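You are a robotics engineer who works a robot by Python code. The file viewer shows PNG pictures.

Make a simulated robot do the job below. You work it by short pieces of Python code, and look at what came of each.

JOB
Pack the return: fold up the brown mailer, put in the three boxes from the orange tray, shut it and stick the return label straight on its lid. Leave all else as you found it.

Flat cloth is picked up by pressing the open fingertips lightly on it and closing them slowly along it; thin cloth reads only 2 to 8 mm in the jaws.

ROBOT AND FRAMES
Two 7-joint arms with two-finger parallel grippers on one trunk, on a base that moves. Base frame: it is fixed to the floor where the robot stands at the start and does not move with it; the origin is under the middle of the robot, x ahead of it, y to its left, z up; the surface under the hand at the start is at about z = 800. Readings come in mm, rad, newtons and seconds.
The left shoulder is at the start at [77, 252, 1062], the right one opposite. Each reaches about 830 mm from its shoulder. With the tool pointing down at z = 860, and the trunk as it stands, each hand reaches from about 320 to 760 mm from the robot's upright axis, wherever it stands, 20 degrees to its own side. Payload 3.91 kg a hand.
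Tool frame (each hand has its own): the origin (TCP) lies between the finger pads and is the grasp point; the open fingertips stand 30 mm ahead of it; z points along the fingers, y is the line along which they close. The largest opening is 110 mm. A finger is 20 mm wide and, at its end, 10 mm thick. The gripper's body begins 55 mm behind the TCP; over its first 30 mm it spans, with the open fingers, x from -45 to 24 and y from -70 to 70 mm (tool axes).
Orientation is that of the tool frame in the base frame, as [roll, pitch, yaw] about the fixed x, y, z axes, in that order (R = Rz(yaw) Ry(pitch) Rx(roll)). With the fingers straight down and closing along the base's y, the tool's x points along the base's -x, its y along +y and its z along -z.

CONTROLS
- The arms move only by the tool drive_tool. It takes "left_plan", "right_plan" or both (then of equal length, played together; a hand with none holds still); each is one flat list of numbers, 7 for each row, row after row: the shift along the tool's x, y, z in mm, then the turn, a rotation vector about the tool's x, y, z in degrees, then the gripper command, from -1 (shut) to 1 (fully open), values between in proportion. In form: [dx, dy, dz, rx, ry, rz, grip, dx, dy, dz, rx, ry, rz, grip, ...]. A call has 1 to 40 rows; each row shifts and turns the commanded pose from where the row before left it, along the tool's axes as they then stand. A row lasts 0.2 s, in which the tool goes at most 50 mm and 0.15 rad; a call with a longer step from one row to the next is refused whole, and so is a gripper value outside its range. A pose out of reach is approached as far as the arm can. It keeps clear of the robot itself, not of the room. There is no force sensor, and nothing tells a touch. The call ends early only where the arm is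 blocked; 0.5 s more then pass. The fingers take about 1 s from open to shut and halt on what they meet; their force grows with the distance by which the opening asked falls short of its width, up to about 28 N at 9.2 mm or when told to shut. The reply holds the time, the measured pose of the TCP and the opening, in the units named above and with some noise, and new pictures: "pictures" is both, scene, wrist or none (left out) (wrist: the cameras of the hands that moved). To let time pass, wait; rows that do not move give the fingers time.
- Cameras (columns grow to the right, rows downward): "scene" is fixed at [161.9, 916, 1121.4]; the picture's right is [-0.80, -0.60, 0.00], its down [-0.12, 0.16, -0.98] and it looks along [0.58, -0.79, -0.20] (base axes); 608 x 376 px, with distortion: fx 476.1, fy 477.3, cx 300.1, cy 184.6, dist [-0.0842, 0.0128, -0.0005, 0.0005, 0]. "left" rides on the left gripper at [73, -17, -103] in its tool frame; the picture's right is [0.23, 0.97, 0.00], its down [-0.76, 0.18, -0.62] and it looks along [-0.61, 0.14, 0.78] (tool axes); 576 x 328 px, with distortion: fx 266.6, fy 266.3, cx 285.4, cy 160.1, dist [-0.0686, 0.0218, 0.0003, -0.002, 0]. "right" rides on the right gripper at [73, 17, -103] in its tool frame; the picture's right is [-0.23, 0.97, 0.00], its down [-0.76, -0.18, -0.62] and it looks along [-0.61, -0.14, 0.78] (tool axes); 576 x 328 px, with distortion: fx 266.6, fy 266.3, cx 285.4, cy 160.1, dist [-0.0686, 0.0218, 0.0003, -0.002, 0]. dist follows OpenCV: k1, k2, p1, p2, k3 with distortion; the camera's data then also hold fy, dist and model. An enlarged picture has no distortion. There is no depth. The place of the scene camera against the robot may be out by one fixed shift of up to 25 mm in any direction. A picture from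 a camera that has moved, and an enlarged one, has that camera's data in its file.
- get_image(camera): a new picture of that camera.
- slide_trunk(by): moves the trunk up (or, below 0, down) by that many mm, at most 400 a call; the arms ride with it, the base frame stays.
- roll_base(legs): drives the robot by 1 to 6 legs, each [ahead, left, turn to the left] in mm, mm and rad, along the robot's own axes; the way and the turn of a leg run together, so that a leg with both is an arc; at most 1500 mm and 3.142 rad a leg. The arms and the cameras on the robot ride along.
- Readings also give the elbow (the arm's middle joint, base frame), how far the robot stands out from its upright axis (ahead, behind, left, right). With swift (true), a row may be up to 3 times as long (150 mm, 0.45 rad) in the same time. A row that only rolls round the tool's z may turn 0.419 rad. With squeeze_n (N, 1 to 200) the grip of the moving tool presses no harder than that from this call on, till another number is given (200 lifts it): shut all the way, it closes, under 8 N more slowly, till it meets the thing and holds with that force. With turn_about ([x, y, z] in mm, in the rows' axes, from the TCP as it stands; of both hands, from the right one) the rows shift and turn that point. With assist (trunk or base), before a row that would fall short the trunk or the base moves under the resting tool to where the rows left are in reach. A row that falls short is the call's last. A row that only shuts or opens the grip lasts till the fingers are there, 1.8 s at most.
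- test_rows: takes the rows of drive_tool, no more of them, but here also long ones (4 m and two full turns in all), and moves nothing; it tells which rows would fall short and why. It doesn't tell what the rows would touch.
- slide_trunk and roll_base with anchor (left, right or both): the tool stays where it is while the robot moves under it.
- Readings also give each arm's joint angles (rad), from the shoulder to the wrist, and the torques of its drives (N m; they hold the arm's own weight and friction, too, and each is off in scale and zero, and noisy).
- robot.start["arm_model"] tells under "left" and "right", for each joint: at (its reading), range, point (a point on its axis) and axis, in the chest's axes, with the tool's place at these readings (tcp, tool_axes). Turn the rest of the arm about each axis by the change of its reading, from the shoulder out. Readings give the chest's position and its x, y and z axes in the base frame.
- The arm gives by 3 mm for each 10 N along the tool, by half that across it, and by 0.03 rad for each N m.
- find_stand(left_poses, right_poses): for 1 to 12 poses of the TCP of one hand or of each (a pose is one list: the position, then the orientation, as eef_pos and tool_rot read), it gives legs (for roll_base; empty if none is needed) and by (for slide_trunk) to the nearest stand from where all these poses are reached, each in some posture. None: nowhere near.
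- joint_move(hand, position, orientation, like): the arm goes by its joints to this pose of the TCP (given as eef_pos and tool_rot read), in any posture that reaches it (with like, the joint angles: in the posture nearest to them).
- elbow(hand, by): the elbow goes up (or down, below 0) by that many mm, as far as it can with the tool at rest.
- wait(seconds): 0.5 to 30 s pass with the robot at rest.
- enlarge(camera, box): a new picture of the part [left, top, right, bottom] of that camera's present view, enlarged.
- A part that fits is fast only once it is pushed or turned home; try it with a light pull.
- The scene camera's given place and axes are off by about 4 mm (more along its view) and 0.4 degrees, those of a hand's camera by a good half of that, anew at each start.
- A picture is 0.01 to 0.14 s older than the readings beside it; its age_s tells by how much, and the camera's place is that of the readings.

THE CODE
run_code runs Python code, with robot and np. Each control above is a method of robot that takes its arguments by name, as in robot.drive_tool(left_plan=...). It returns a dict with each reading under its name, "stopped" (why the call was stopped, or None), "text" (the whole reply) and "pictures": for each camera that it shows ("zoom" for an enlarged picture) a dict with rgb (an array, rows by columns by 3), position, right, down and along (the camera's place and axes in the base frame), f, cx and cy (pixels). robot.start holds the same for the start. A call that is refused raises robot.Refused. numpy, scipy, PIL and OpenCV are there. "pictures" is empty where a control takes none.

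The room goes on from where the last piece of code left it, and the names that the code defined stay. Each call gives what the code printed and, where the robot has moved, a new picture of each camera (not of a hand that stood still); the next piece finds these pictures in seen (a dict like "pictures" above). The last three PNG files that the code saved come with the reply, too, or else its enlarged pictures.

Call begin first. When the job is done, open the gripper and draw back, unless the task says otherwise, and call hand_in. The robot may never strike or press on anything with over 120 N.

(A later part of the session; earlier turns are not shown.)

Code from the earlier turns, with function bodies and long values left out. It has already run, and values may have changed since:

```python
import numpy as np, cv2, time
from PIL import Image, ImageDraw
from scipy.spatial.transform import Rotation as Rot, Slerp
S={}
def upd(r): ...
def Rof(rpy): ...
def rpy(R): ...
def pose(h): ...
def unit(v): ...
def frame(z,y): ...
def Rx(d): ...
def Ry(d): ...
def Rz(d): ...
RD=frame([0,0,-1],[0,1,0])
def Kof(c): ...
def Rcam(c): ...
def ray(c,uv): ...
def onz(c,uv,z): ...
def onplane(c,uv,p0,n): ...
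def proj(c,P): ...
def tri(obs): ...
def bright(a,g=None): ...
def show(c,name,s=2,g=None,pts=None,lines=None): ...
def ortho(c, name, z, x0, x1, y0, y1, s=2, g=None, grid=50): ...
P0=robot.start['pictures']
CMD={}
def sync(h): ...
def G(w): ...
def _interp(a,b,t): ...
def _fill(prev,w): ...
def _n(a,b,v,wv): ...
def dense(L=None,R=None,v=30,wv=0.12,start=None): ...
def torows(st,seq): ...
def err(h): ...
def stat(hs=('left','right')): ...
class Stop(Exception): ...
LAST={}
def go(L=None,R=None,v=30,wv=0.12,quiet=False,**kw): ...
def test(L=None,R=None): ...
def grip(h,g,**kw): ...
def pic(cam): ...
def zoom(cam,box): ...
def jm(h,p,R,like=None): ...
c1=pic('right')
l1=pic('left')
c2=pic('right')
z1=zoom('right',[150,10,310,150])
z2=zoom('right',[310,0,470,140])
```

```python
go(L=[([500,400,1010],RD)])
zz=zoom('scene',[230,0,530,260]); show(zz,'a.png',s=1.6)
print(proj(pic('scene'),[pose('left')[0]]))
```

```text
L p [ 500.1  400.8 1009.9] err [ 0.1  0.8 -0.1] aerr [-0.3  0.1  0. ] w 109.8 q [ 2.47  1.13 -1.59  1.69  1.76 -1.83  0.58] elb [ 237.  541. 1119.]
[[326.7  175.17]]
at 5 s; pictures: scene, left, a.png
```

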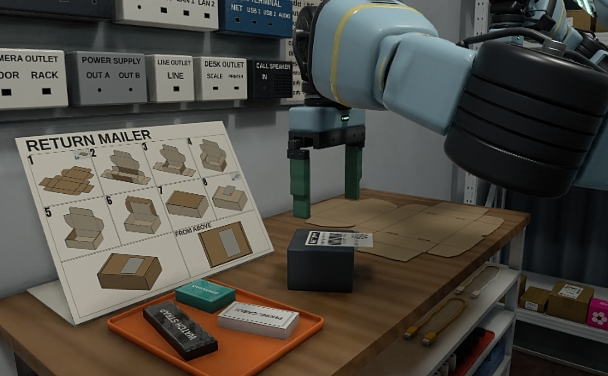

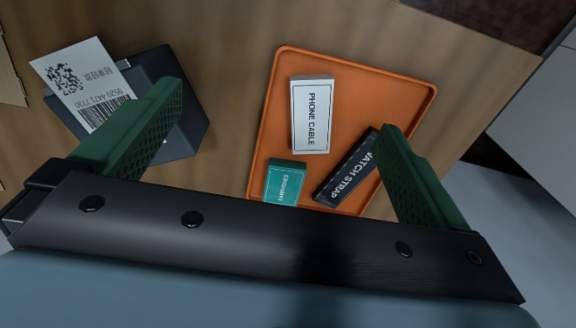

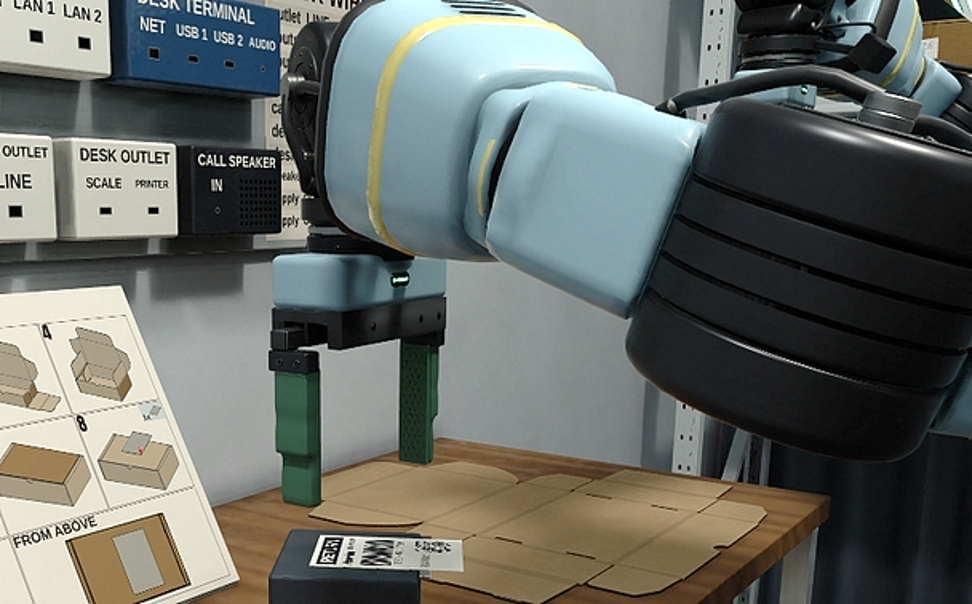

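```python
def toolview(c,h,name,plane='yz',s=4,rng=(-110,110,-230,50)):
    p,R=pose(h)
    a=np.arange(rng[0],rng[1],1/s); b=np.arange(rng[2],rng[3],1/s)
    B,A=np.meshgrid(b,a,indexing='ij')
    ax=R[:,1] if plane=='yz' else R[:,0]
    P=p+A.reshape(-1,1)*ax+B.reshape(-1,1)*R[:,2]
    uv=np.nan_to_num(proj(c,P),nan=-100).reshape(A.shape+(2,)).astype(np.float32)
    im=Image.fromarray(cv2.remap(bright(c['rgb']),uv[...,0],uv[...,1],cv2.INTER_CUBIC)); d=ImageDraw.Draw(im)
    for x in range(-200,200,10):
        for z in range(-300,100,10):
            u=(x-rng[0])*s; v=(z-rng[2])*s; d.ellipse([u-1,v-1,u+1,v+1],fill=(255,0,0))
        d.text(((x-rng[0])*s,0),str(x),fill=(255,255,0))
    for z in range(-300,100,10): d.text((0,(z-rng[2])*s-5),str(z),fill=(255,255,0))
    im.save(name)
go(L=[([560,400,1040],Rz(-52.3)@RD,G(40))])
u=proj(pic('scene'),[pose('left')[0]])[0]; print(u)
zz=zoom('scene',[u[0]-80,u[1]-110,u[0]+80,u[1]+35]); toolview(zz,'left','a.png',rng=(-110,110,-150,50))
go(L=[([560,400,1040],Rz(37.7)@RD,G(40))])
zz=zoom('scene',[u[0]-80,u[1]-110,u[0]+80,u[1]+35]); toolview(zz,'left','b.png','xz',rng=(-110,110,-150,50))
```

```text
L p [ 560.4  399.5 1040.7] err [ 0.4 -0.5  0.7] aerr [-0.  -0.1 -0.1] w 39.8 q [ 2.45  0.94 -1.54  1.38  1.7  -1.89 -0.45] elb [ 287.  504. 1129.]
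[290.84 148.31]
L p [ 560.3  399.7 1040.8] err [ 0.3 -0.3  0.8] aerr [0.1 0.2 0.1] w 39.8 q [ 2.5   0.94 -1.62  1.38  1.74 -1.86  1.12] elb [ 286.  504. 1138.]
at 10 s; pictures: scene, left, a.png, b.png
```

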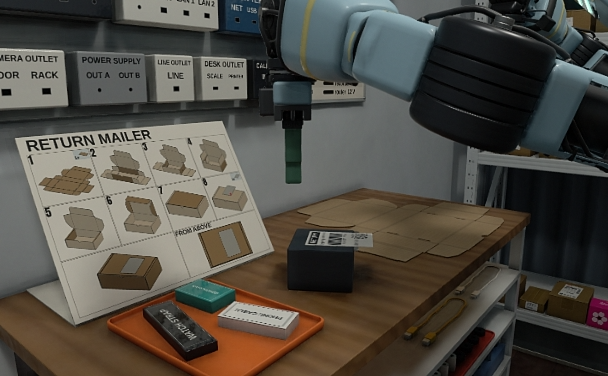

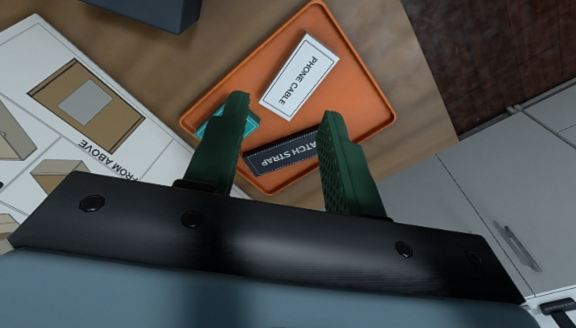

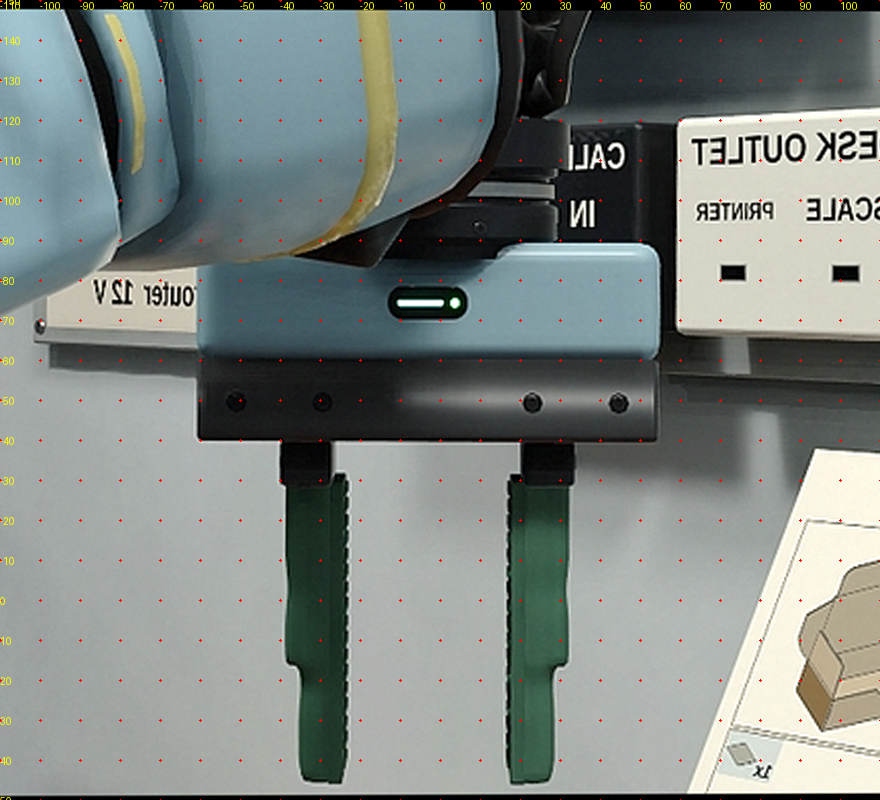

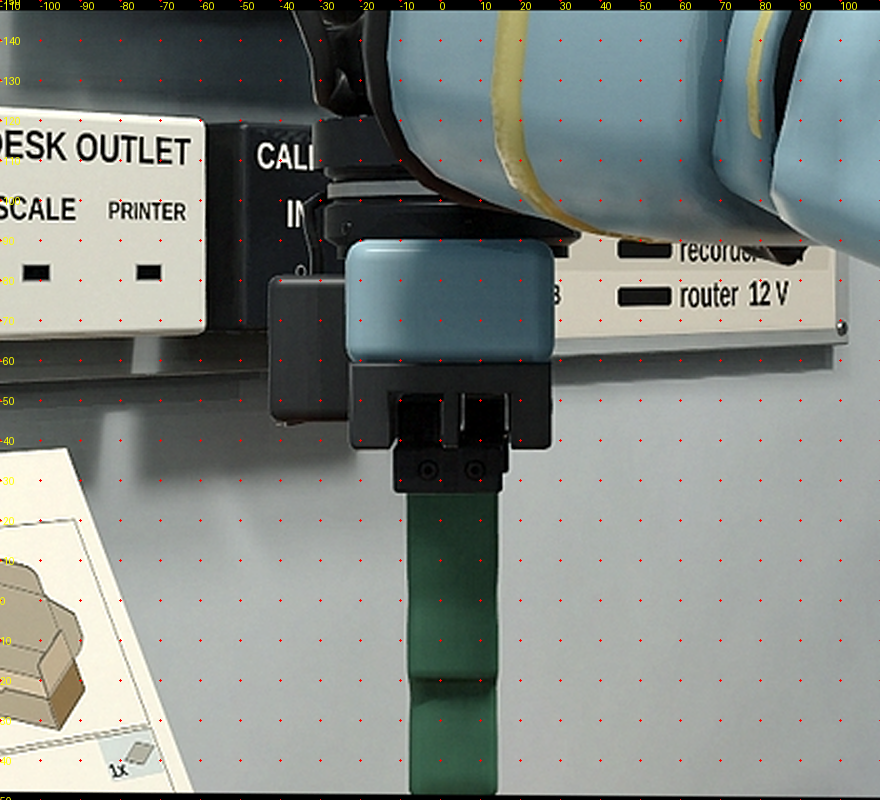

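```python
go(L=[([480,280,1100],RD,1.0)],R=[([480,-177,1100],RD,1.0)])
r=upd(robot.roll_base(legs=[[-5,-165,-0.045]])); sync('left'); sync('right'); print(r['text'])
```

```text
L p [ 479.3  279.6 1099.3] err [-0.7 -0.4 -0.7] aerr [ 0.3 -0.  -0.3] w 109.8 q [ 2.59  0.88 -1.48  1.72  1.94 -1.95  0.92] elb [ 288.  487. 1167.]
R p [ 478.5 -176.2 1102. ] err [-1.5  0.8  2. ] aerr [-0.  -0.2 -0.1] w 110.3 q [ 2.59  0.64 -1.48  1.69 -1.15  1.88 -2.01] elb [ 330. -430. 1188.]
time: 13.9
left_eef_pos: [482.8, 90.8, 1100.4]
left_tool_rot: [3.14, -0.002, 3.092]
left_width: 109.8
left_joint angles: [2.587, 0.876, -1.482, 1.719, 1.943, -1.95, 0.925]
left_joint torques: [13.16, -0.77, 10.1, -0.88, 0.02, 0.05, 0.0]
left_elbow: [303.3, 306.2, 1169.1]
right_eef_pos: [461.0, -366.8, 1102.5]
right_tool_rot: [-3.14, 0.004, 3.093]
right_width: 110.3
right_joint angles: [2.587, 0.641, -1.477, 1.693, -1.155, 1.874, -2.009]
right_joint torques: [16.03, 0.19, 7.7, -1.22, -0.11, 0.13, -0.13]
right_elbow: [304.9, -613.3, 1187.2]
trunk travel left (down, up): [-324.0, 190.0]
robot x, y, heading: [-8.5, -170.3, -0.045]
stands out: [531.0, 312.0, 560.0, 495.0]
chest position: [51.2, -169.2, 1072.3]
chest axes: [[0.8444, -0.0394, -0.5342], [0.0462, 0.9989, -0.0007], [0.5337, -0.0241, 0.8454]]
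at 14 s; pictures: scene, right, left
```

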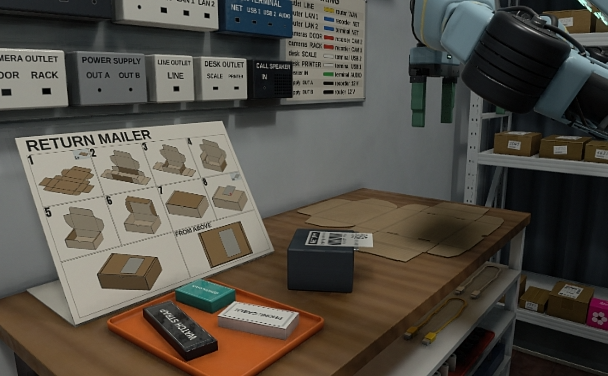

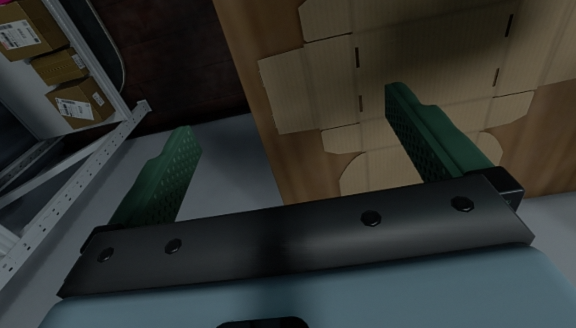

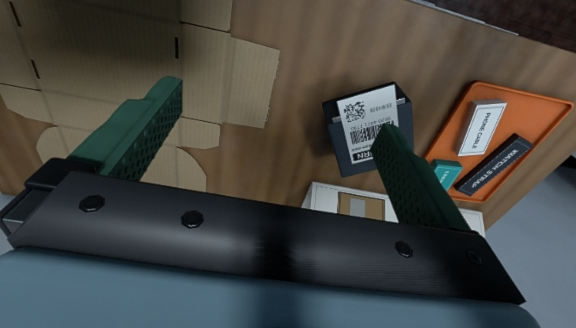

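```python
lib3 = r'''
MF={'o':np.array([582.5,-169.7,800.]),'yaw':-2.57}
def RM(): return Rz(MF['yaw'])
def W(u,v=None,z=None):
    p=np.array(u,float) if v is None else np.array([u,v,z],float)
    return MF['o']+p@RM().T
def Mi(P): return (np.array(P,float)-MF['o'])@RM()
def hinge(P,p0,ax,deg):
    R=Rot.from_rotvec(unit(ax)*np.radians(deg)).as_matrix(); p0=np.array(p0,float)
    return (np.array(P,float)-p0)@R.T+p0
ANG=dict(F=0,B=0,FL=0,FR=0,BL=0,BR=0,SL=0,SR=0,TL=0,TR=0,IL=0,IR=0,LID=0,TK=0,DL=0,DR=0)
HZ=3.0
def panels(**kw):
    A=dict(ANG); A.update(kw); z=3.0; out={}
    def P(l,s=1): return np.array([[a,b*s,z] for a,b in l],float)
    out['base']=P([(-74,-115.5),(-74,115.5),(74,115.5),(74,-115.5)])
    fF=lambda X:hinge(X,[-74,0,HZ],[0,1,0],A['F']); fB=lambda X:hinge(X,[74,0,HZ],[0,-1,0],A['B'])
    fL=lambda X:fB(hinge(X,[142,0,HZ],[0,-1,0],A['LID']))
    out['F']=fF(P([(-74,-113),(-141,-113),(-141,113),(-74,113)]))
    out['B']=fB(P([(74,-113),(142,-113),(142,113),(74,113)]))
    out['LID']=fL(P([(142,-104),(288,-104),(288,104),(142,104)]))
    out['TK']=fL(hinge(P([(288,-100),(335,-100),(349,-85),(349,85),(335,100),(288,100)]),[288,0,HZ],[0,-1,0],A['TK']))
    for s,n in((1,'L'),(-1,'R')):
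        out['slot1'+n]=P([(24,106.5),(54,106.5),(54,111),(24,111)],s); out['slot2'+n]=P([(-24,106.5),(-54,106.5),(-54,111),(-24,111)],s)
        ear=[(77,113),(77,178),(81,182),(123,182),(136,157),(139,113)]
        out['F'+n]=fF(hinge(P([(-a,b) for a,b in ear],s),[0,113*s,HZ],[s,0,0],A['F'+n]))
        out['B'+n]=fB(hinge(P(ear,s),[0,113*s,HZ],[s,0,0],A['B'+n]))
        fS=lambda X:hinge(X,[0,115.5*s,HZ],[s,0,0],A['S'+n])
        fT=lambda X:fS(hinge(X,[0,183*s,HZ],[s,0,0],A['T'+n]))
        fI=lambda X:fT(hinge(X,[0,189.5*s,HZ],[s,0,0],A['I'+n]))
        out['S'+n]=fS(P([(-75,115.5),(-75,183),(75,183),(75,115.5)],s))
        out['I'+n]=fI(P([(-70.5,189.5),(-67.5,255.5),(67.5,255.5),(70.5,189.5)],s))
        out['D'+n]=fL(hinge(P([(144,104),(150,122),(172,146),(203,164),(258,164),(278,104)],s),[0,104*s,HZ],[s,0,0],A['D'+n]))
    return out
def mlines(only=None,**kw):
    L=[]
    for k,p in panels(**kw).items():
        if only and k not in only: continue
        w=W(p); L+=[(w[i],w[(i+1)%len(w)]) for i in range(len(w))]
    return L
def mortho(c,name,z=3,u0=-160,u1=360,v0=-280,v1=280,s=2,g=None,grid=20,model=True):
    us=u1-np.arange(int((u1-u0)*s))/s; vs=v1-np.arange(int((v1-v0)*s))/s
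    U,V=np.meshgrid(us,vs,indexing='ij')
    uv=np.nan_to_num(proj(c,W(np.c_[U.ravel(),V.ravel(),np.full(U.size,z)])),nan=-100).reshape(U.shape+(2,)).astype(np.float32)
    im=Image.fromarray(cv2.remap(bright(c['rgb'],g),uv[...,0],uv[...,1],cv2.INTER_CUBIC)); d=ImageDraw.Draw(im)
    for x in range(int(np.ceil(u0/grid)*grid),int(u1)+1,grid):
        b=(u1-x)*s; d.text((2,b-5),str(x),fill=(0,255,255))
        for y in range(int(np.ceil(v0/grid)*grid),int(v1)+1,grid):
            a=(v1-y)*s; d.ellipse([a-1,b-1,a+1,b+1],fill=(0,0,255))
    for y in range(int(np.ceil(v0/grid)*grid),int(v1)+1,grid): d.text(((v1-y)*s-8,2),str(y),fill=(0,255,255))
    if model:
        for k,p in panels().items():
            if abs(p[:,2]-z).max()<4:
                q=[((v1-b)*s,(u1-a)*s) for a,b,_ in p]; d.line(q+q[:1],fill=(255,0,0))
    im.save(name)
AM=robot.start['arm_model']
def fk(h,q=None):
    m=AM[h]; q=np.array(S[h+'_joint angles'] if q is None else q)
    C=np.array(S['chest axes']).T; c=np.array(S['chest position'])
    R=np.eye(3); t=np.zeros(3); pts=[];axs=[]
    for i in range(7):
        p=R@np.array(m['point'][i])+t; a=R@unit(m['axis'][i]); pts.append(p);axs.append(a)
        Q=Rot.from_rotvec(a*(q[i]-m['at'][i])).as_matrix(); R=Q@R; t=Q@(t-p)+p
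    tcp=R@np.array(m['tcp'])+t; T=R@np.array(m['tool_axes']).T
    return np.array(pts)@C.T+c, np.array(axs)@C.T, C@tcp+c, C@T
'''
open('lib3.py','w').write(lib3); exec(lib3)
for h in ('left','right'):
    a,b,c,d=fk(h); print(a,c,pose(h)[0]); print(d,pose(h)[1])
go(L=[(W(-110,110,290),RM()@RD)],R=[(W(-110,-130,290),RM()@RD)])
l3=pic('left');c3=pic('right')
mortho(l3,'a.png');mortho(c3,'b.png');mortho(c1,'c.png')
```

```text
[[  76.5    11.81 1061.49]
 [  79.73   81.73 1061.44]
 [ 140.72  155.68 1089.35]
 [ 301.52  308.38 1166.88]
 [ 373.69  251.73 1213.37]
 [ 482.8    91.21 1290.49]
 [ 482.76   91.28 1235.39]] [ 482.67   91.35 1100.47] [ 482.8   90.8 1100.4]
[[-1.    0.05 -0.  ]
 [ 0.05  1.    0.  ]
 [ 0.    0.   -1.  ]] [[-1.    0.05 -0.  ]
 [ 0.05  1.    0.  ]
 [ 0.    0.   -1.  ]]
[[  59.68 -351.79 1061.74]
 [  56.45 -421.71 1061.79]
 [ 125.57 -484.69 1096.81]
 [ 302.78 -608.3  1188.96]
 [ 368.91 -541.11 1229.96]
 [ 461.32 -364.53 1292.33]
 [ 461.53 -364.64 1237.37]] [ 462.23 -364.95 1102.39] [ 461.  -366.8 1102.5]
[[-1.    0.05  0.  ]
 [ 0.05  1.   -0.  ]
 [-0.   -0.   -1.  ]] [[-1.    0.05  0.  ]
 [ 0.05  1.   -0.  ]
 [-0.   -0.   -1.  ]]
L p [ 477.9  -57.2 1088.7] err [ 0.4 -2.3 -1.3] aerr [ 0.1  0.1 -0.2] w 109.8 q [ 2.56  0.54 -1.48  1.67  1.98 -1.84  1.2 ] elb [ 359.  212. 1186.]
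R p [ 467.2 -294.5 1088.8] err [ 0.4  0.1 -1.2] aerr [-0.1 -0.2 -0.2] w 110.3 q [ 2.56  0.46 -1.47  1.63 -1.17  1.82 -1.9 ] elb [ 334. -558. 1192.]
at 15 s; pictures: scene, right, left, a.png, b.png, c.png
```

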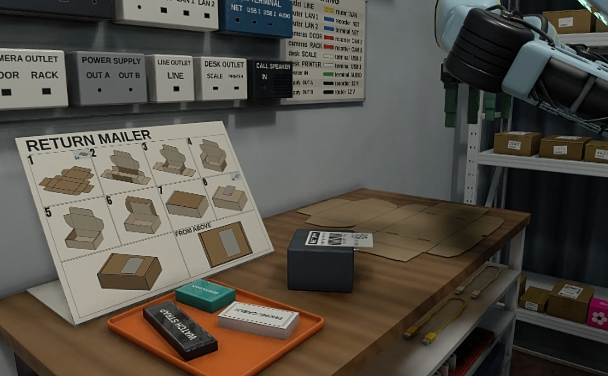

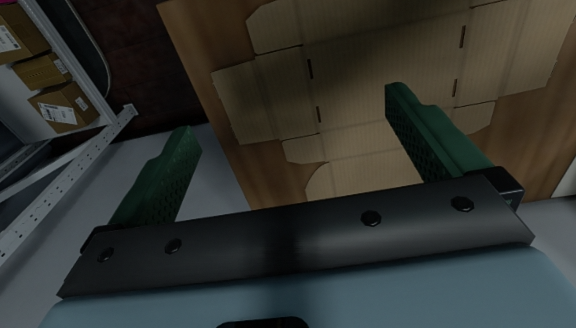

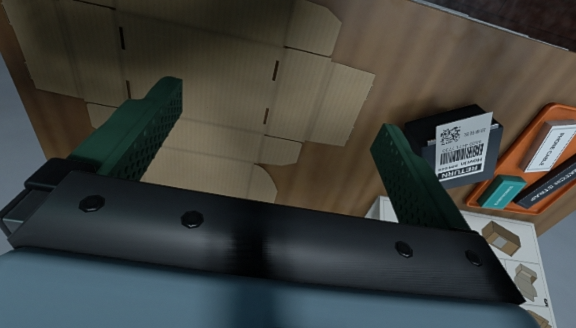

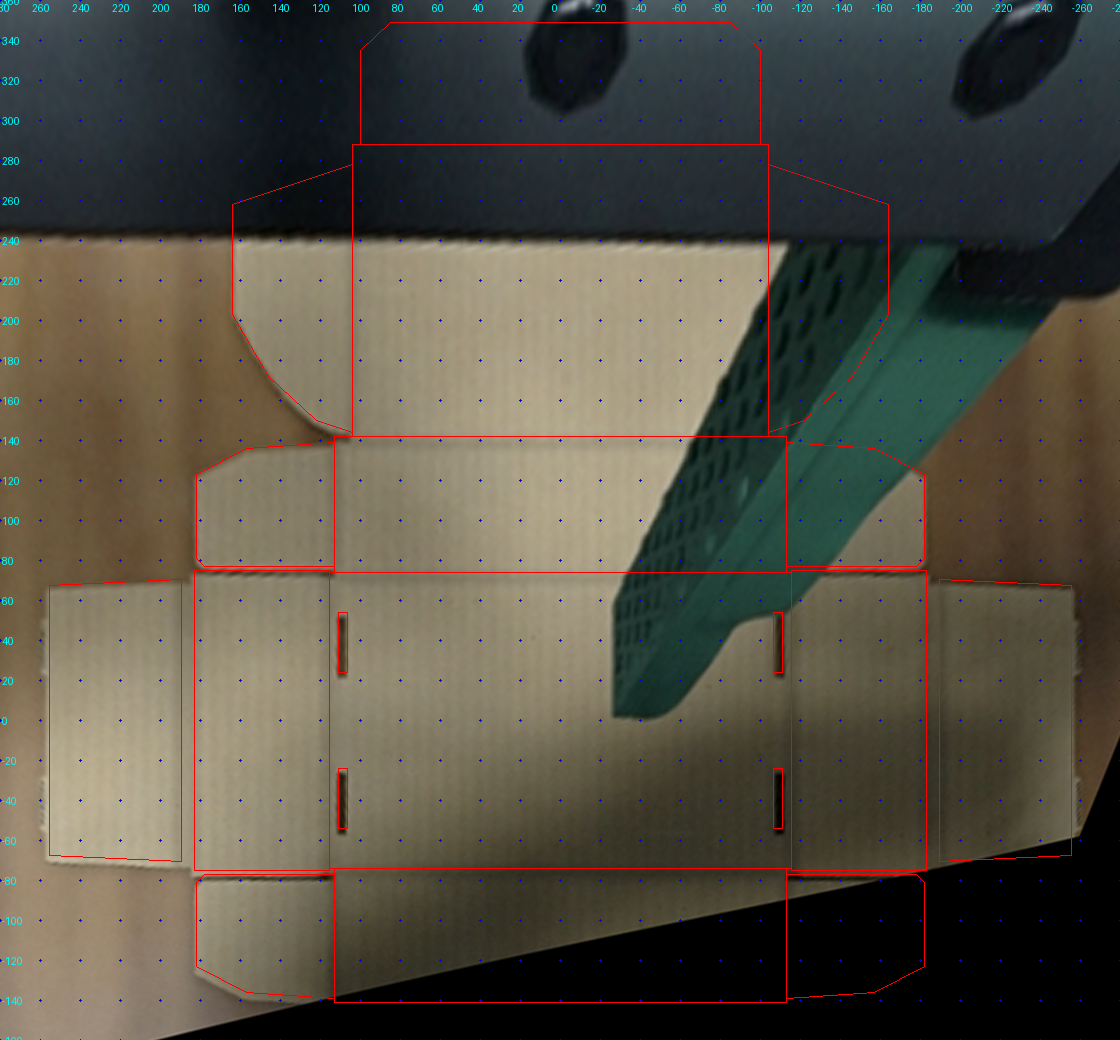

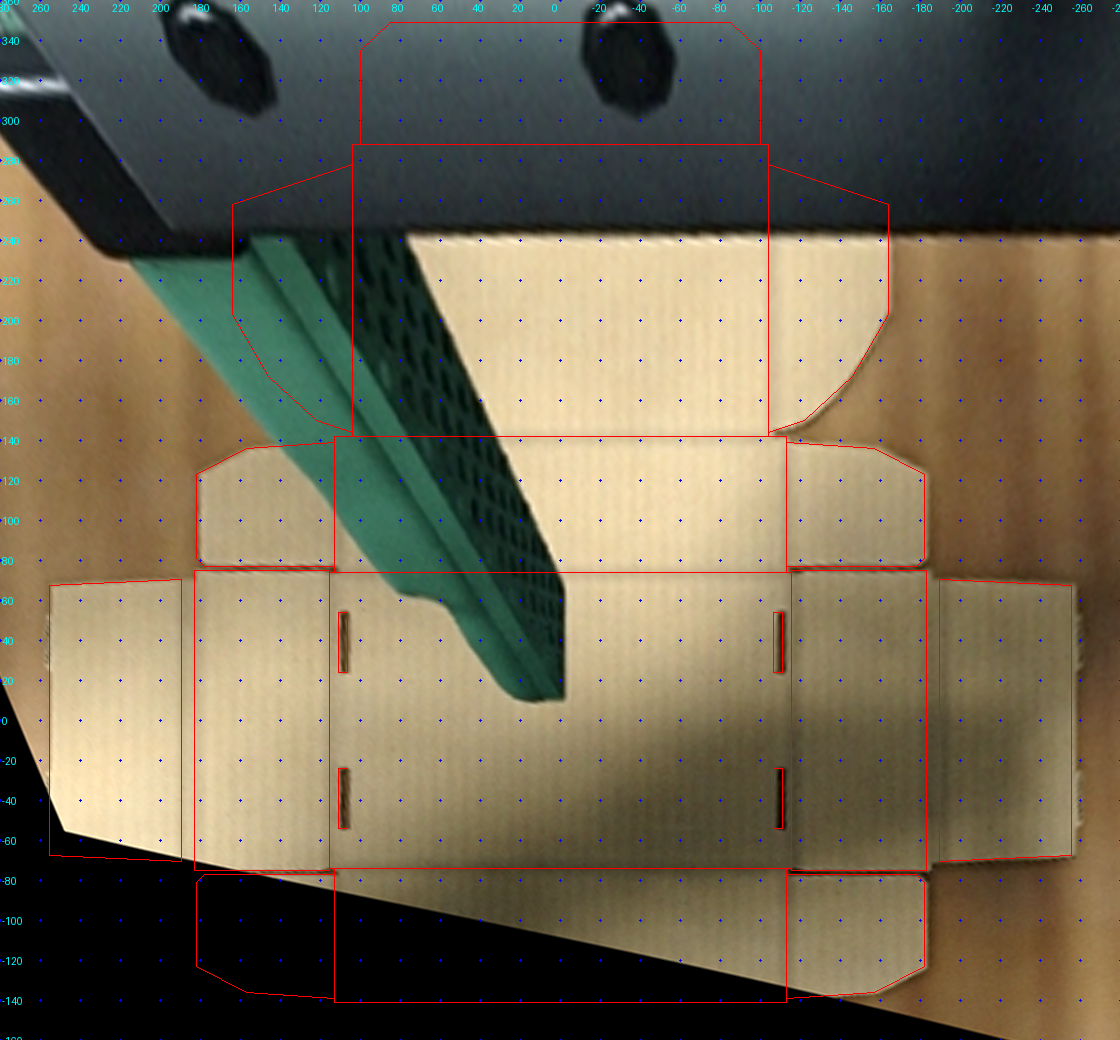

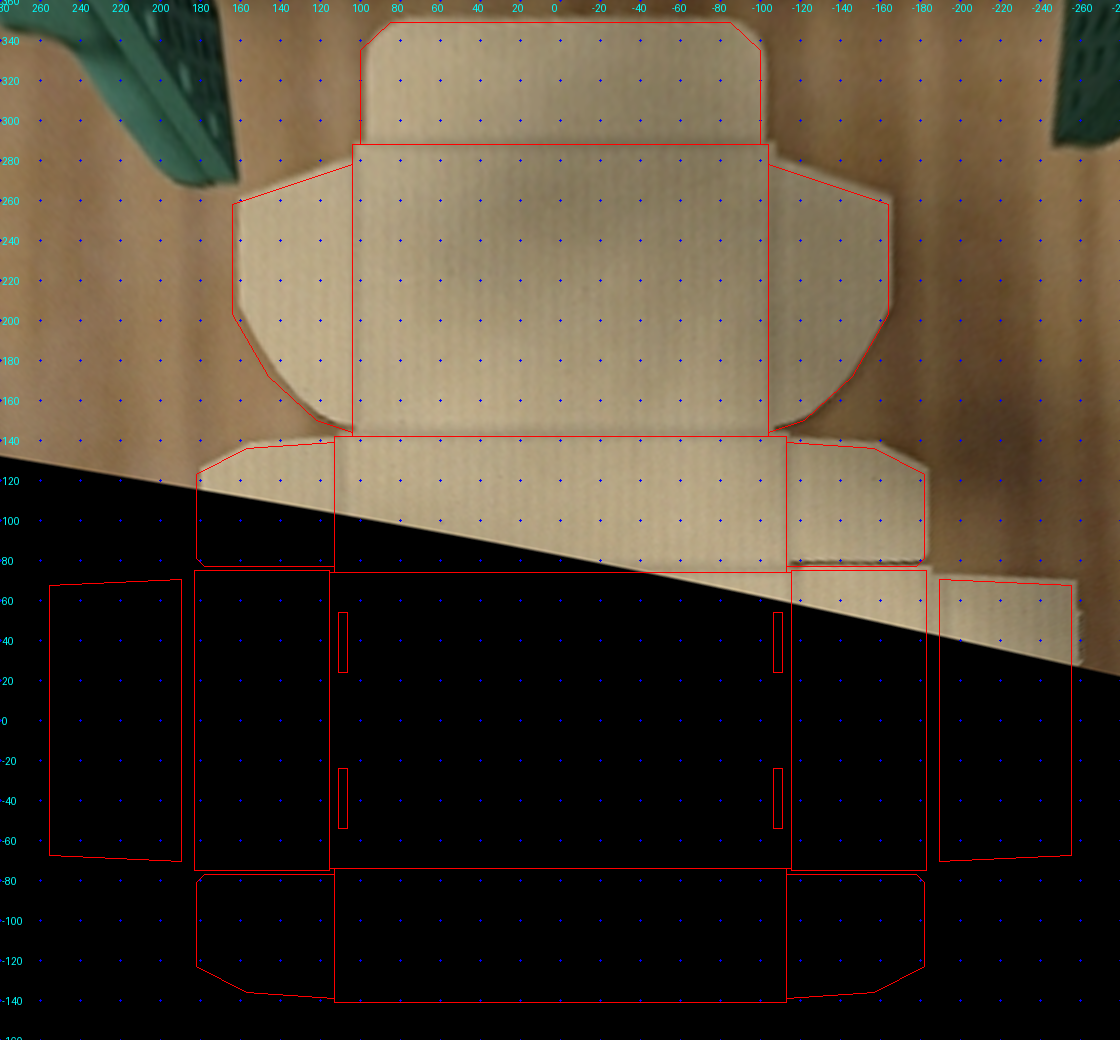

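```python
def tipP(tip,R,off=(0,0,30)): return np.array(tip,float)-R@np.array(off,float)
def tip(h,off=(0,0,30)):
    p,R=pose(h); return p+R@np.array(off,float)
Rl=RM()@RD
go(R=[(W(-110,-220,250),RM()@RD)],L=[(tipP(W(-10,60,40),Rl),Rl,-1)])
for i in range(4):
    go(L=[(None,None,None)],quiet=True); print(np.round(err('left')[0],2), S['chest position'])
for z in [15,10,8,7,6,5,4,3,2,1,0]:
    go(L=[(tipP(W(-10,60,z),Rl),Rl,-1)],quiet=True,v=10)
    print(z,np.round(Mi(tip('left')),1),S['left_joint torques'],S['time'])
```

```text
L p [ 574.6 -112.1  870.4] err [-0.6 -2.8  0.4] aerr [-0.1 -0.1  0.1] w 0.0 q [ 2.19  0.33 -1.68  1.38  1.65 -1.49  1.04] elb [ 404.  144. 1082.]
R p [ 463.  -384.5 1050.1] err [0.3 0.  0.1] aerr [ 0.  -0.2 -0.2] w 110.3 q [ 2.49  0.72 -1.51  1.8  -1.24  1.8  -2.02] elb [ 301. -630. 1163.]
[-0.5  -2.89  0.6 ] [49.6, -170.8, 1076.1]
[-0.4  -2.99  0.6 ] [49.6, -170.8, 1076.1]
[-0.5  -2.99  0.5 ] [49.6, -170.8, 1076.1]
[-0.5  -3.09  0.5 ] [49.6, -170.8, 1076.1]
15 [-8.9 57.2 16.1] [18.16, 1.64, 10.41, 1.11, -0.03, 0.08, 0.03] 20.1
10 [-10.7  56.8   9.7] [17.88, 1.2, 10.33, 0.65, 0.11, 0.06, -0.05] 20.7
8 [-9.5 57.7  8.1] [17.87, 2.07, 10.8, 1.77, 0.03, 0.02, -0.04] 21.3
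7 [-8.7 57.9  6.3] [17.91, 0.92, 10.76, 0.83, 0.0, -0.04, -0.08] 21.7
6 [-10.2  56.9   6.8] [17.67, 0.93, 11.06, 0.81, 0.01, 0.03, 0.09] 22.1
5 [-10.3  57.5   5. ] [17.85, 1.87, 11.04, 1.32, -0.1, 0.04, -0.03] 22.6
4 [-9.7 58.3  3.1] [17.53, 1.79, 10.48, 0.8, 0.0, 0.05, -0.03] 23.1
3 [-10.9  58.2   2.6] [18.05, 1.45, 10.34, 0.56, 0.0, -0.04, 0.01] 23.6
2 [-10.9  58.2   2.6] [17.27, 1.29, 10.02, 0.85, -0.12, 0.12, -0.01] 24.0
1 [-10.9  58.2   2.6] [15.67, 1.22, 9.24, 0.89, -0.04, 0.16, -0.06] 24.3
0 [-11.   58.2   2.6] [15.17, 1.65, 8.82, 1.02, -0.07, 0.23, 0.03] 24.6
at 25 s; pictures: scene, right, left
```

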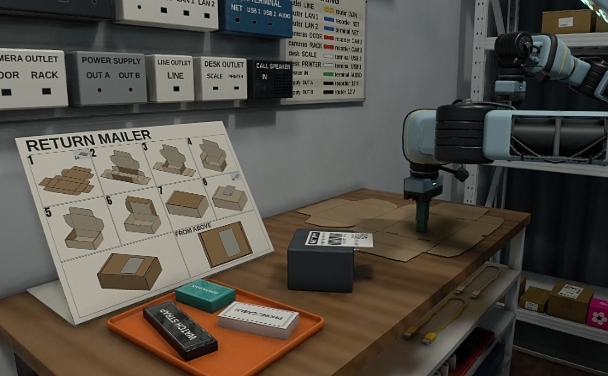

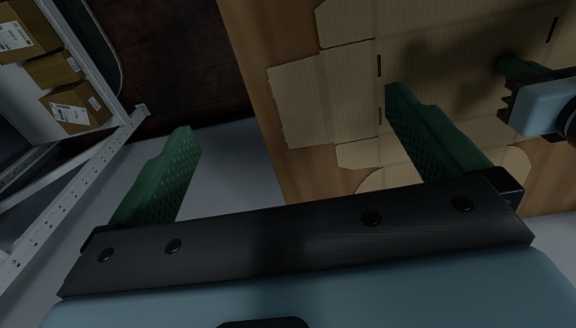

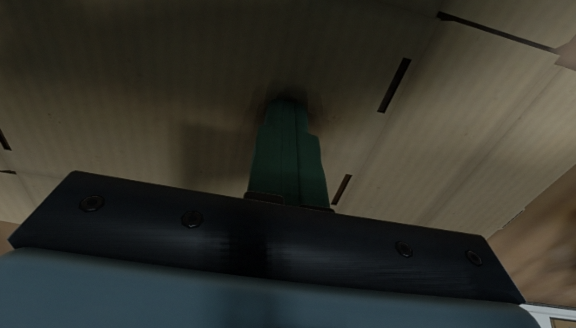

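```python
CMD['left'][0]+=np.array([-0.3,-2.3,0])
go(L=[(tipP(W(-10,60,30),Rl),Rl,-1)],quiet=True)
RLh=RM()@Rx(-20)@Rz(-90)@RD
go(L=[(tipP(W(0,55,20),RLh,(10,0,30)),RLh,-1)])
go(L=[(tipP(W(0,55,-4),RLh,(10,0,30)),RLh,-1)],v=10)
print(Mi(tip('left',(10,0,30))))
Rr=RM()@Ry(-4)@Rz(90)@RD
print(Rr)
# near finger is at tool +y
go(R=[(tipP(W(-150,-70,120),Rr,(0,55,30)),Rr,1),(tipP(W(-150,-70,15),Rr,(0,55,30)),Rr,1)])
print(Mi(tip('right',(0,55,30))),Mi(tip('right',(0,-55,30))))
show(pic('right'),'a.png',lines=mlines()); show(pic('left'),'b.png',lines=mlines())
```

```text
L p [ 585.2 -112.2  851.5] err [ 0.2  1.7 -0.1] aerr [ 0.1  0.1 -0. ] w 0.0 q [ 2.04  0.47 -1.53  1.41  1.71 -1.27 -0.67] elb [ 394.  192. 1039.]
L p [ 584.4 -113.3  834.9] err [-0.6  0.6  7.3] aerr [-0.2  0.   0. ] w 0.0 q [ 2.    0.47 -1.54  1.4   1.68 -1.25 -0.68] elb [ 392.  190. 1028.]
[-0.65 55.44  3.29]
[[-0.04 -1.    0.07]
 [-1.    0.04 -0.  ]
 [-0.   -0.07 -1.  ]]
R p [ 477.3 -268.8  974.5] err [ -4.9 -33.5 125.7] aerr [  0.6   0.9 -20.2] w 110.3 q [ 2.13  0.4  -1.26  1.76 -1.57  1.87 -3.01] elb [ 368. -544. 1070.]
[-150.67  -85.08  141.7 ] [ -47.58 -123.03  147.38]
at 33 s; pictures: scene, right, left, a.png, b.png
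```

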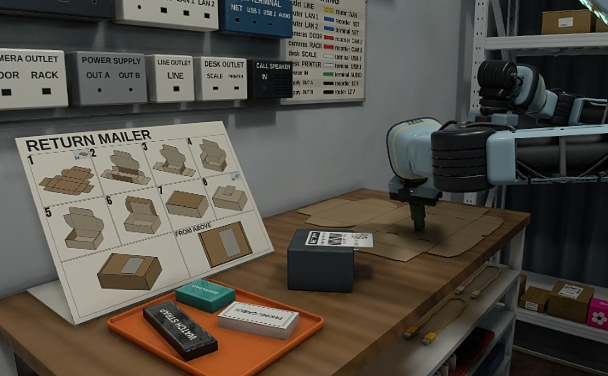

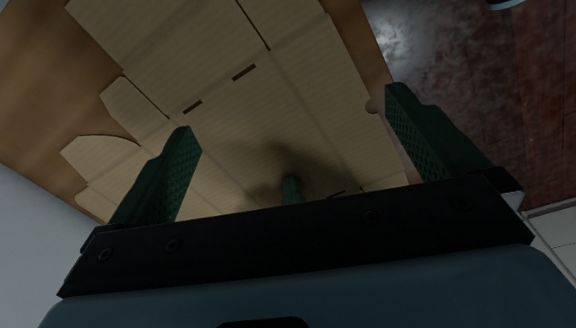

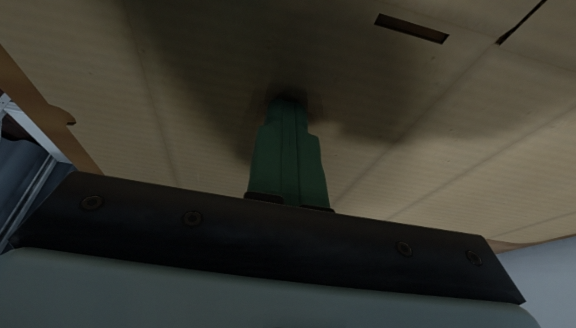

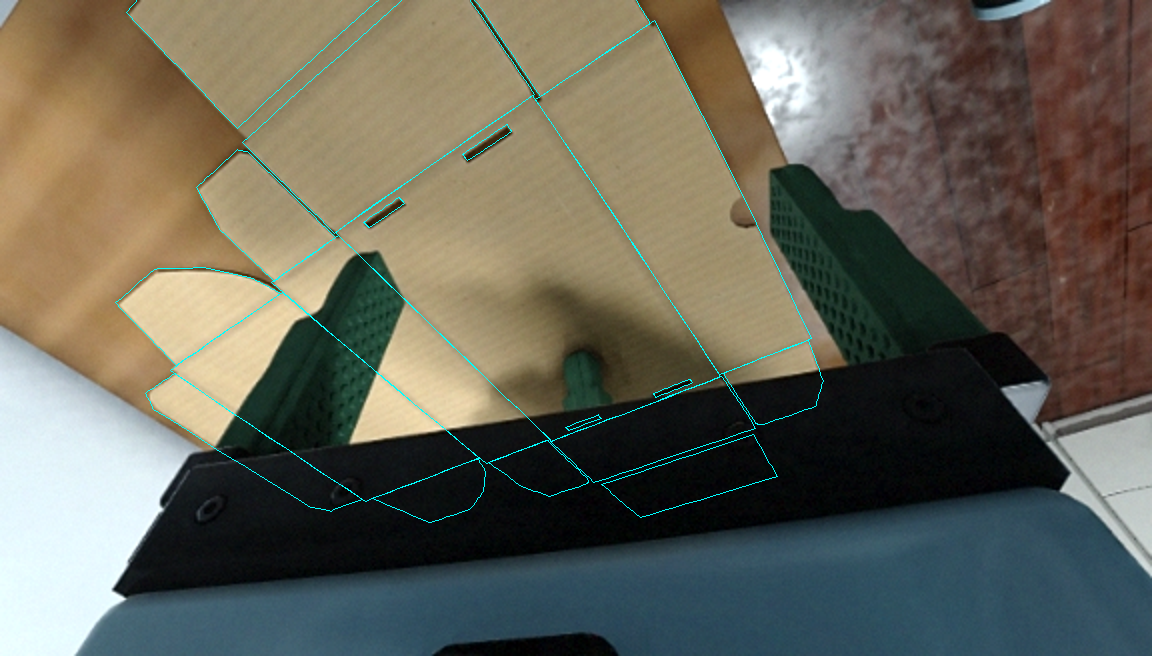

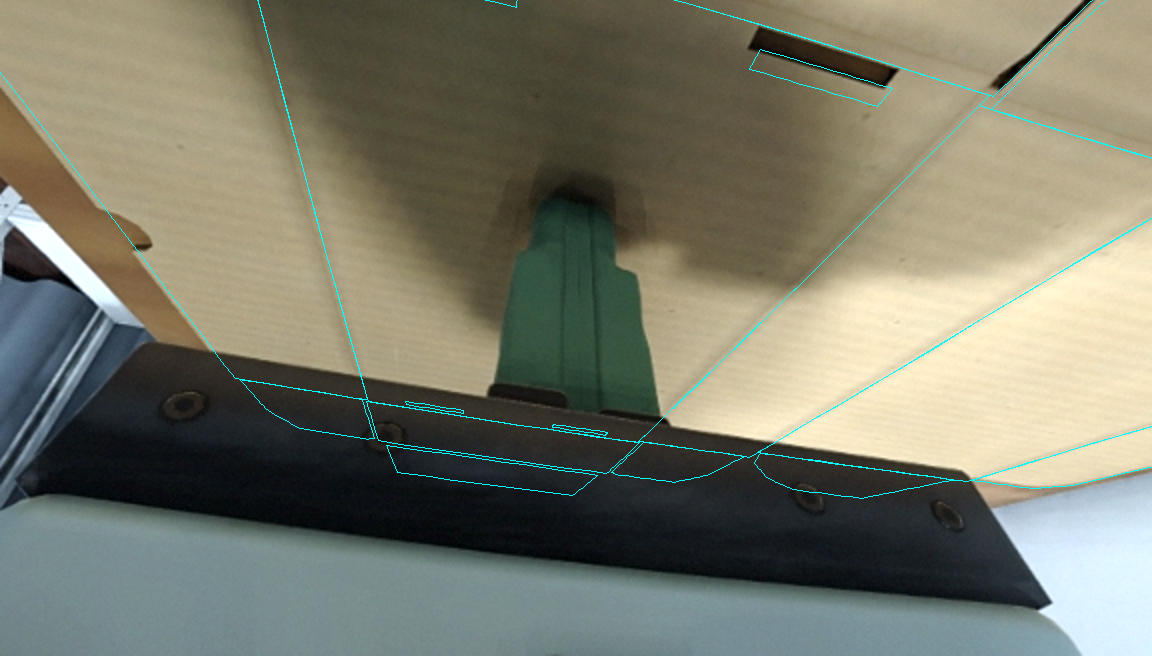

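```python
print(LAST['r']['text'][:400]); print([k for k in LAST['r'].keys()])
```

```text
time: 33.1
left_eef_pos: [584.6, -113.5, 834.8]
left_tool_rot: [3.14, 0.353, 1.525]
left_width: 0.0
left_joint angles: [2.023, 0.475, -1.548, 1.408, 1.695, -1.246, -0.674]
left_joint torques: [13.74, 1.05, 5.88, 1.33, -0.26, -0.04, -0.03]
left_elbow: [389.5, 190.5, 1028.9]
right_eef_pos: [477.3, -268.8, 974.5]
right_tool_rot: [-3.09, 0.007, -1.968]
right_width: 110.3
right_joint angles: [2.133, 0.
['stopped', 'text', 'time', 'left_eef_pos', 'left_tool_rot', 'left_width', 'left_joint angles', 'left_joint torques', 'left_elbow', 'right_eef_pos', 'right_tool_rot', 'right_width', 'right_joint angles', 'right_joint torques', 'right_elbow', 'right hand out of reach, approached as far as the arm can', "right joints allow a turn about the tool's z of", 'trunk travel left (down, up)', 'robot x, y, heading', 'stands out', 'chest position', 'chest axes', 'pictures']
at 33 s; pictures: none, as the robot has not moved
```

```python
print(LAST['r']['text'][400:])
STD=set(robot.start.keys())
def go(L=None,R=None,v=30,wv=0.12,quiet=False,**kw):
    D=dense(L,R,v,wv); n=len(next(iter(D.values())))
    for i in range(0,n,40):
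        a={h+'_plan':torows(CMD[h],D[h][i:i+40]) for h in D}
        r=upd(robot.drive_tool(**a,**kw)); LAST['r']=r; LAST['D']=D
        for h in D: CMD[h]=list(D[h][min(i+40,n)-1])
        ex={k:r[k] for k in r if k not in STD and 'joints allow' not in k}
        if ex: print('EXTRA',ex)
        if r['stopped'] or any('reach' in k for k in ex):
            print('STOPPED',r['stopped']); stat(D.keys())
            for h in D: sync(h)
            raise Stop()
    if not quiet: stat(D.keys())
    return r
sync('right')
Rr=RM()@Ry(-4)@Rz(-90)@RD
NF=(0,-55,30)
go(R=[(tipP(W(-150,-70,120),Rr,NF),Rr,1)])
go(R=[(tipP(W(-150,-70,15),Rr,NF),Rr,1)])
print(Mi(tip('right',NF)),Mi(tip('right',(0,55,30))))
show(pic('right'),'a.png',lines=mlines())
```

```text
403, -1.264, 1.765, -1.566, 1.873, -3.009]
right_joint torques: [17.81, 1.65, 8.16, 0.62, -0.25, -0.02, -0.16]
right_elbow: [367.8, -543.8, 1070.3]
right hand out of reach, approached as far as the arm can: row 12 (row 12: joint 7 at its end (1 is at the shoulder); short by 13.0 mm and 0.105 rad)
right joints allow a turn about the tool's z of: [5.934, 0.0]
trunk travel left (down, up): [-329.0, 186.0]
robot x, y, heading: [-8.5, -170.7, -0.046]
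stands out: [646.0, 312.0, 446.0, 424.0]
chest position: [50.8, -171.1, 1072.3]
chest axes: [[0.8452, -0.0391, -0.533], [0.0463, 0.9989, 0.0], [0.5324, -0.0247, 0.8461]]
R p [ 483.8 -234.   952.9] err [ 1.6  1.3 -0.9] aerr [-0.1 -0.2  0.2] w 110.3 q [ 2.24  0.35 -1.46  1.72 -1.52  1.68 -0.19] elb [ 372. -526. 1097.]
R p [ 485.1 -234.8  848. ] err [ 2.9  0.5 -0.8] aerr [-0.2 -0.3  0.4] w 110.3 q [ 2.08  0.35 -1.57  1.75 -1.7   1.55 -0.18] elb [ 375. -526. 1043.]
[-146.99  -69.88   13.98] [-37.3  -69.08  22.18]
at 40 s; pictures: scene, right, a.png
```

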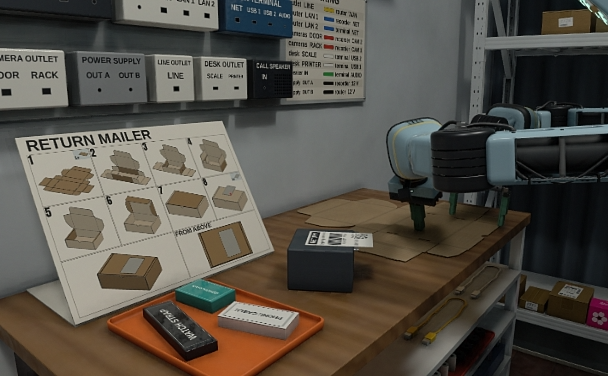

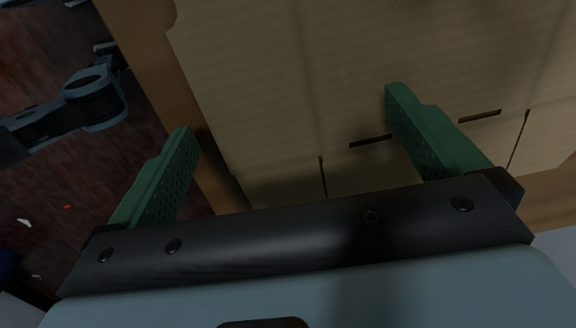

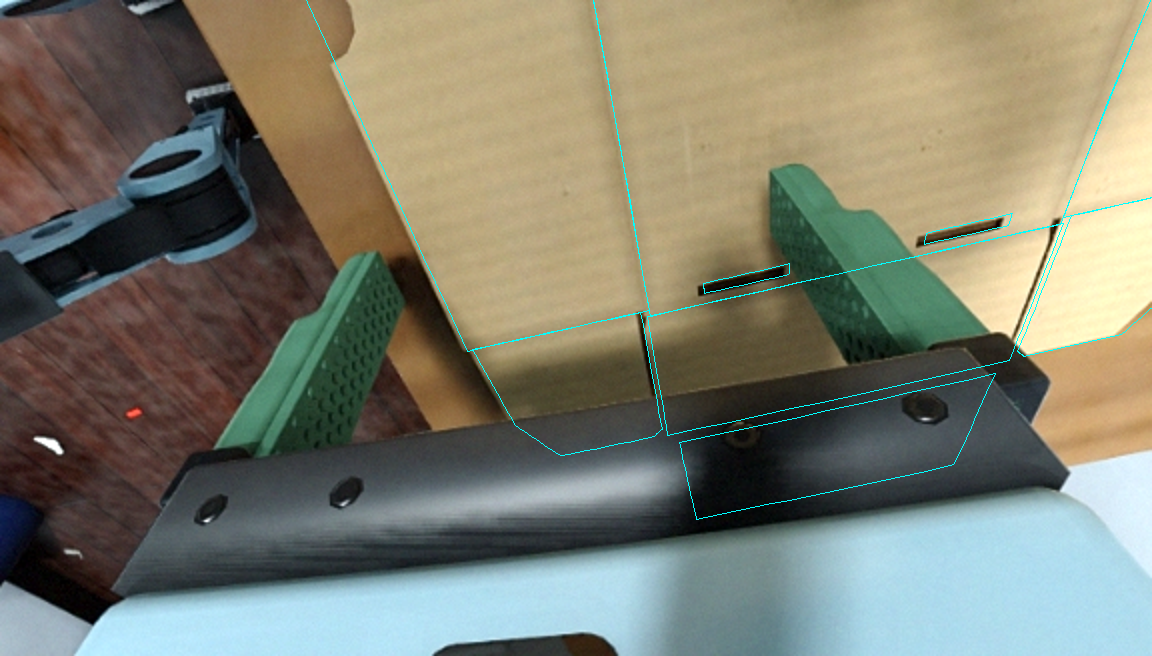

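```python
CMD['right'][0]+=np.array([2.0,0.8,-0.8])
go(R=[(tipP(W(-148,-70,3),Rr,NF),Rr,1)],v=10,quiet=True); print(Mi(tip('right',NF)))
for u,z in [(-148,-1),(-145,-1),(-143,-1),(-141,-0.5),(-139.5,-0.5)]:
    go(R=[(tipP(W(u,-70,z),Rr,NF),Rr,1)],v=5,quiet=True); print(u,z,Mi(tip('right',NF)),S['right_joint torques'],Mi(tip('left',(10,0,30))))
show(zoom('right',[130,80,270,180]),'a.png')
```

```text
[-148.68  -70.18    3.58]
-148 -1 [-147.98  -70.84    1.1 ] [15.78, 1.64, 7.25, 2.26, -0.15, 0.01, -0.09] [-0.07 55.1   3.19]
-145 -1 [-147.19  -70.07    0.52] [18.07, 1.2, 8.19, 0.45, -0.98, -0.22, -0.11] [-0.17 55.1   3.19]
-143 -1 [-144.13  -70.55    0.97] [17.76, 1.38, 7.87, 0.42, -1.0, -0.18, -0.11] [-0.17 55.1   3.19]
-141 -0.5 [-143.01  -70.23    0.91] [18.75, 1.76, 7.56, 0.86, -0.81, -0.29, -0.1] [-0.17 55.1   3.19]
-139.5 -0.5 [-142.81  -70.24    0.91] [19.04, 2.36, 8.64, 0.22, -1.3, -0.17, -0.16] [-0.17 55.1   3.19]
at 43 s; pictures: scene, right, a.png
```

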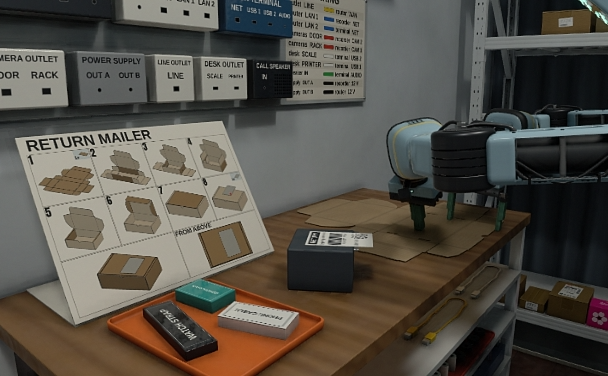

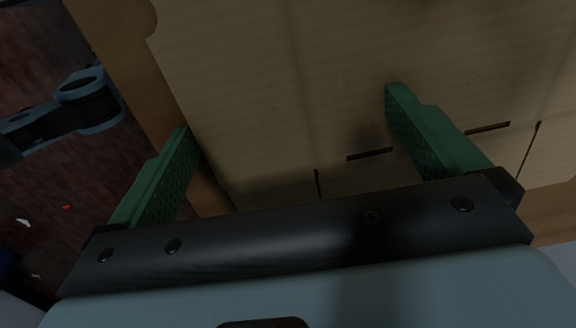

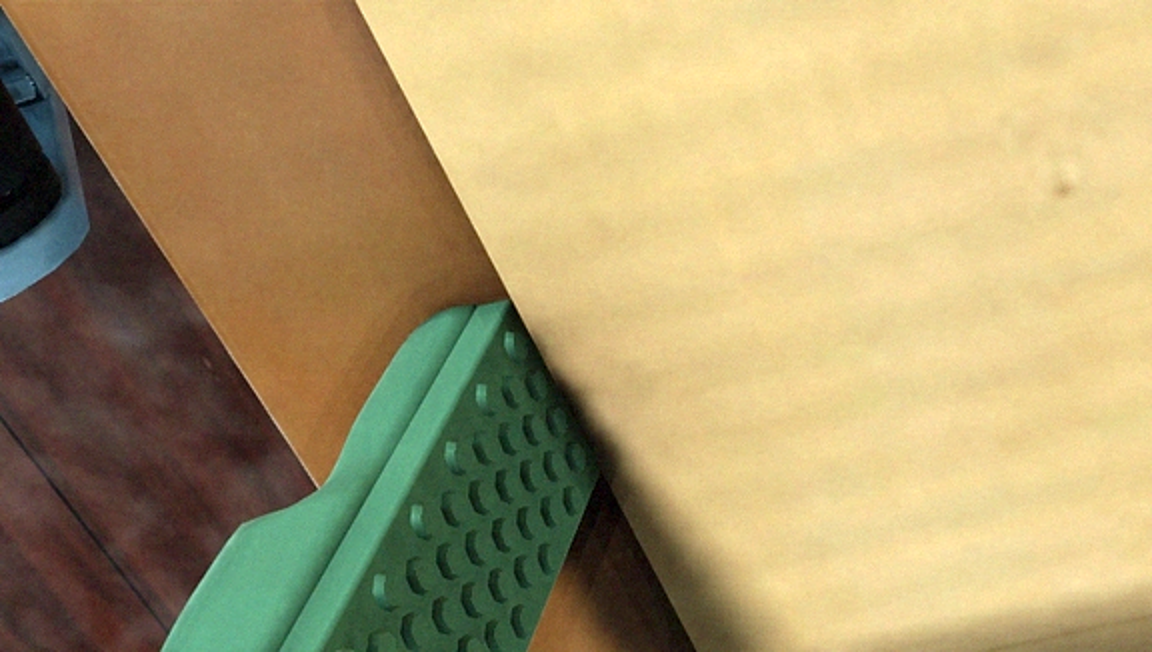

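```python
def arcF(ph,r): return W(-74-r*np.cos(np.radians(ph)),-70,0.5+r*np.sin(np.radians(ph)))
go(R=[(tipP(arcF(p,65.5),Rr,NF),Rr,1) for p in (2,4,7,10,14,18,22,25)],v=6)
print(Mi(tip('right',NF)),S['right_joint torques'])
show(zoom('scene',[400,170,540,270]),'a.png')
```

```text
R p [ 500.1 -236.3  861.7] err [ 1.2 -0.3 -0.2] aerr [-0.1 -0.2  0.3] w 110.0 q [ 2.1   0.35 -1.55  1.7  -1.68  1.57 -0.23] elb [ 377. -525. 1051.]
[-132.01  -70.58   27.79] [18.64, 0.34, 8.43, 1.4, -0.22, 0.04, -0.13]
at 45 s; pictures: scene, right, a.png
```

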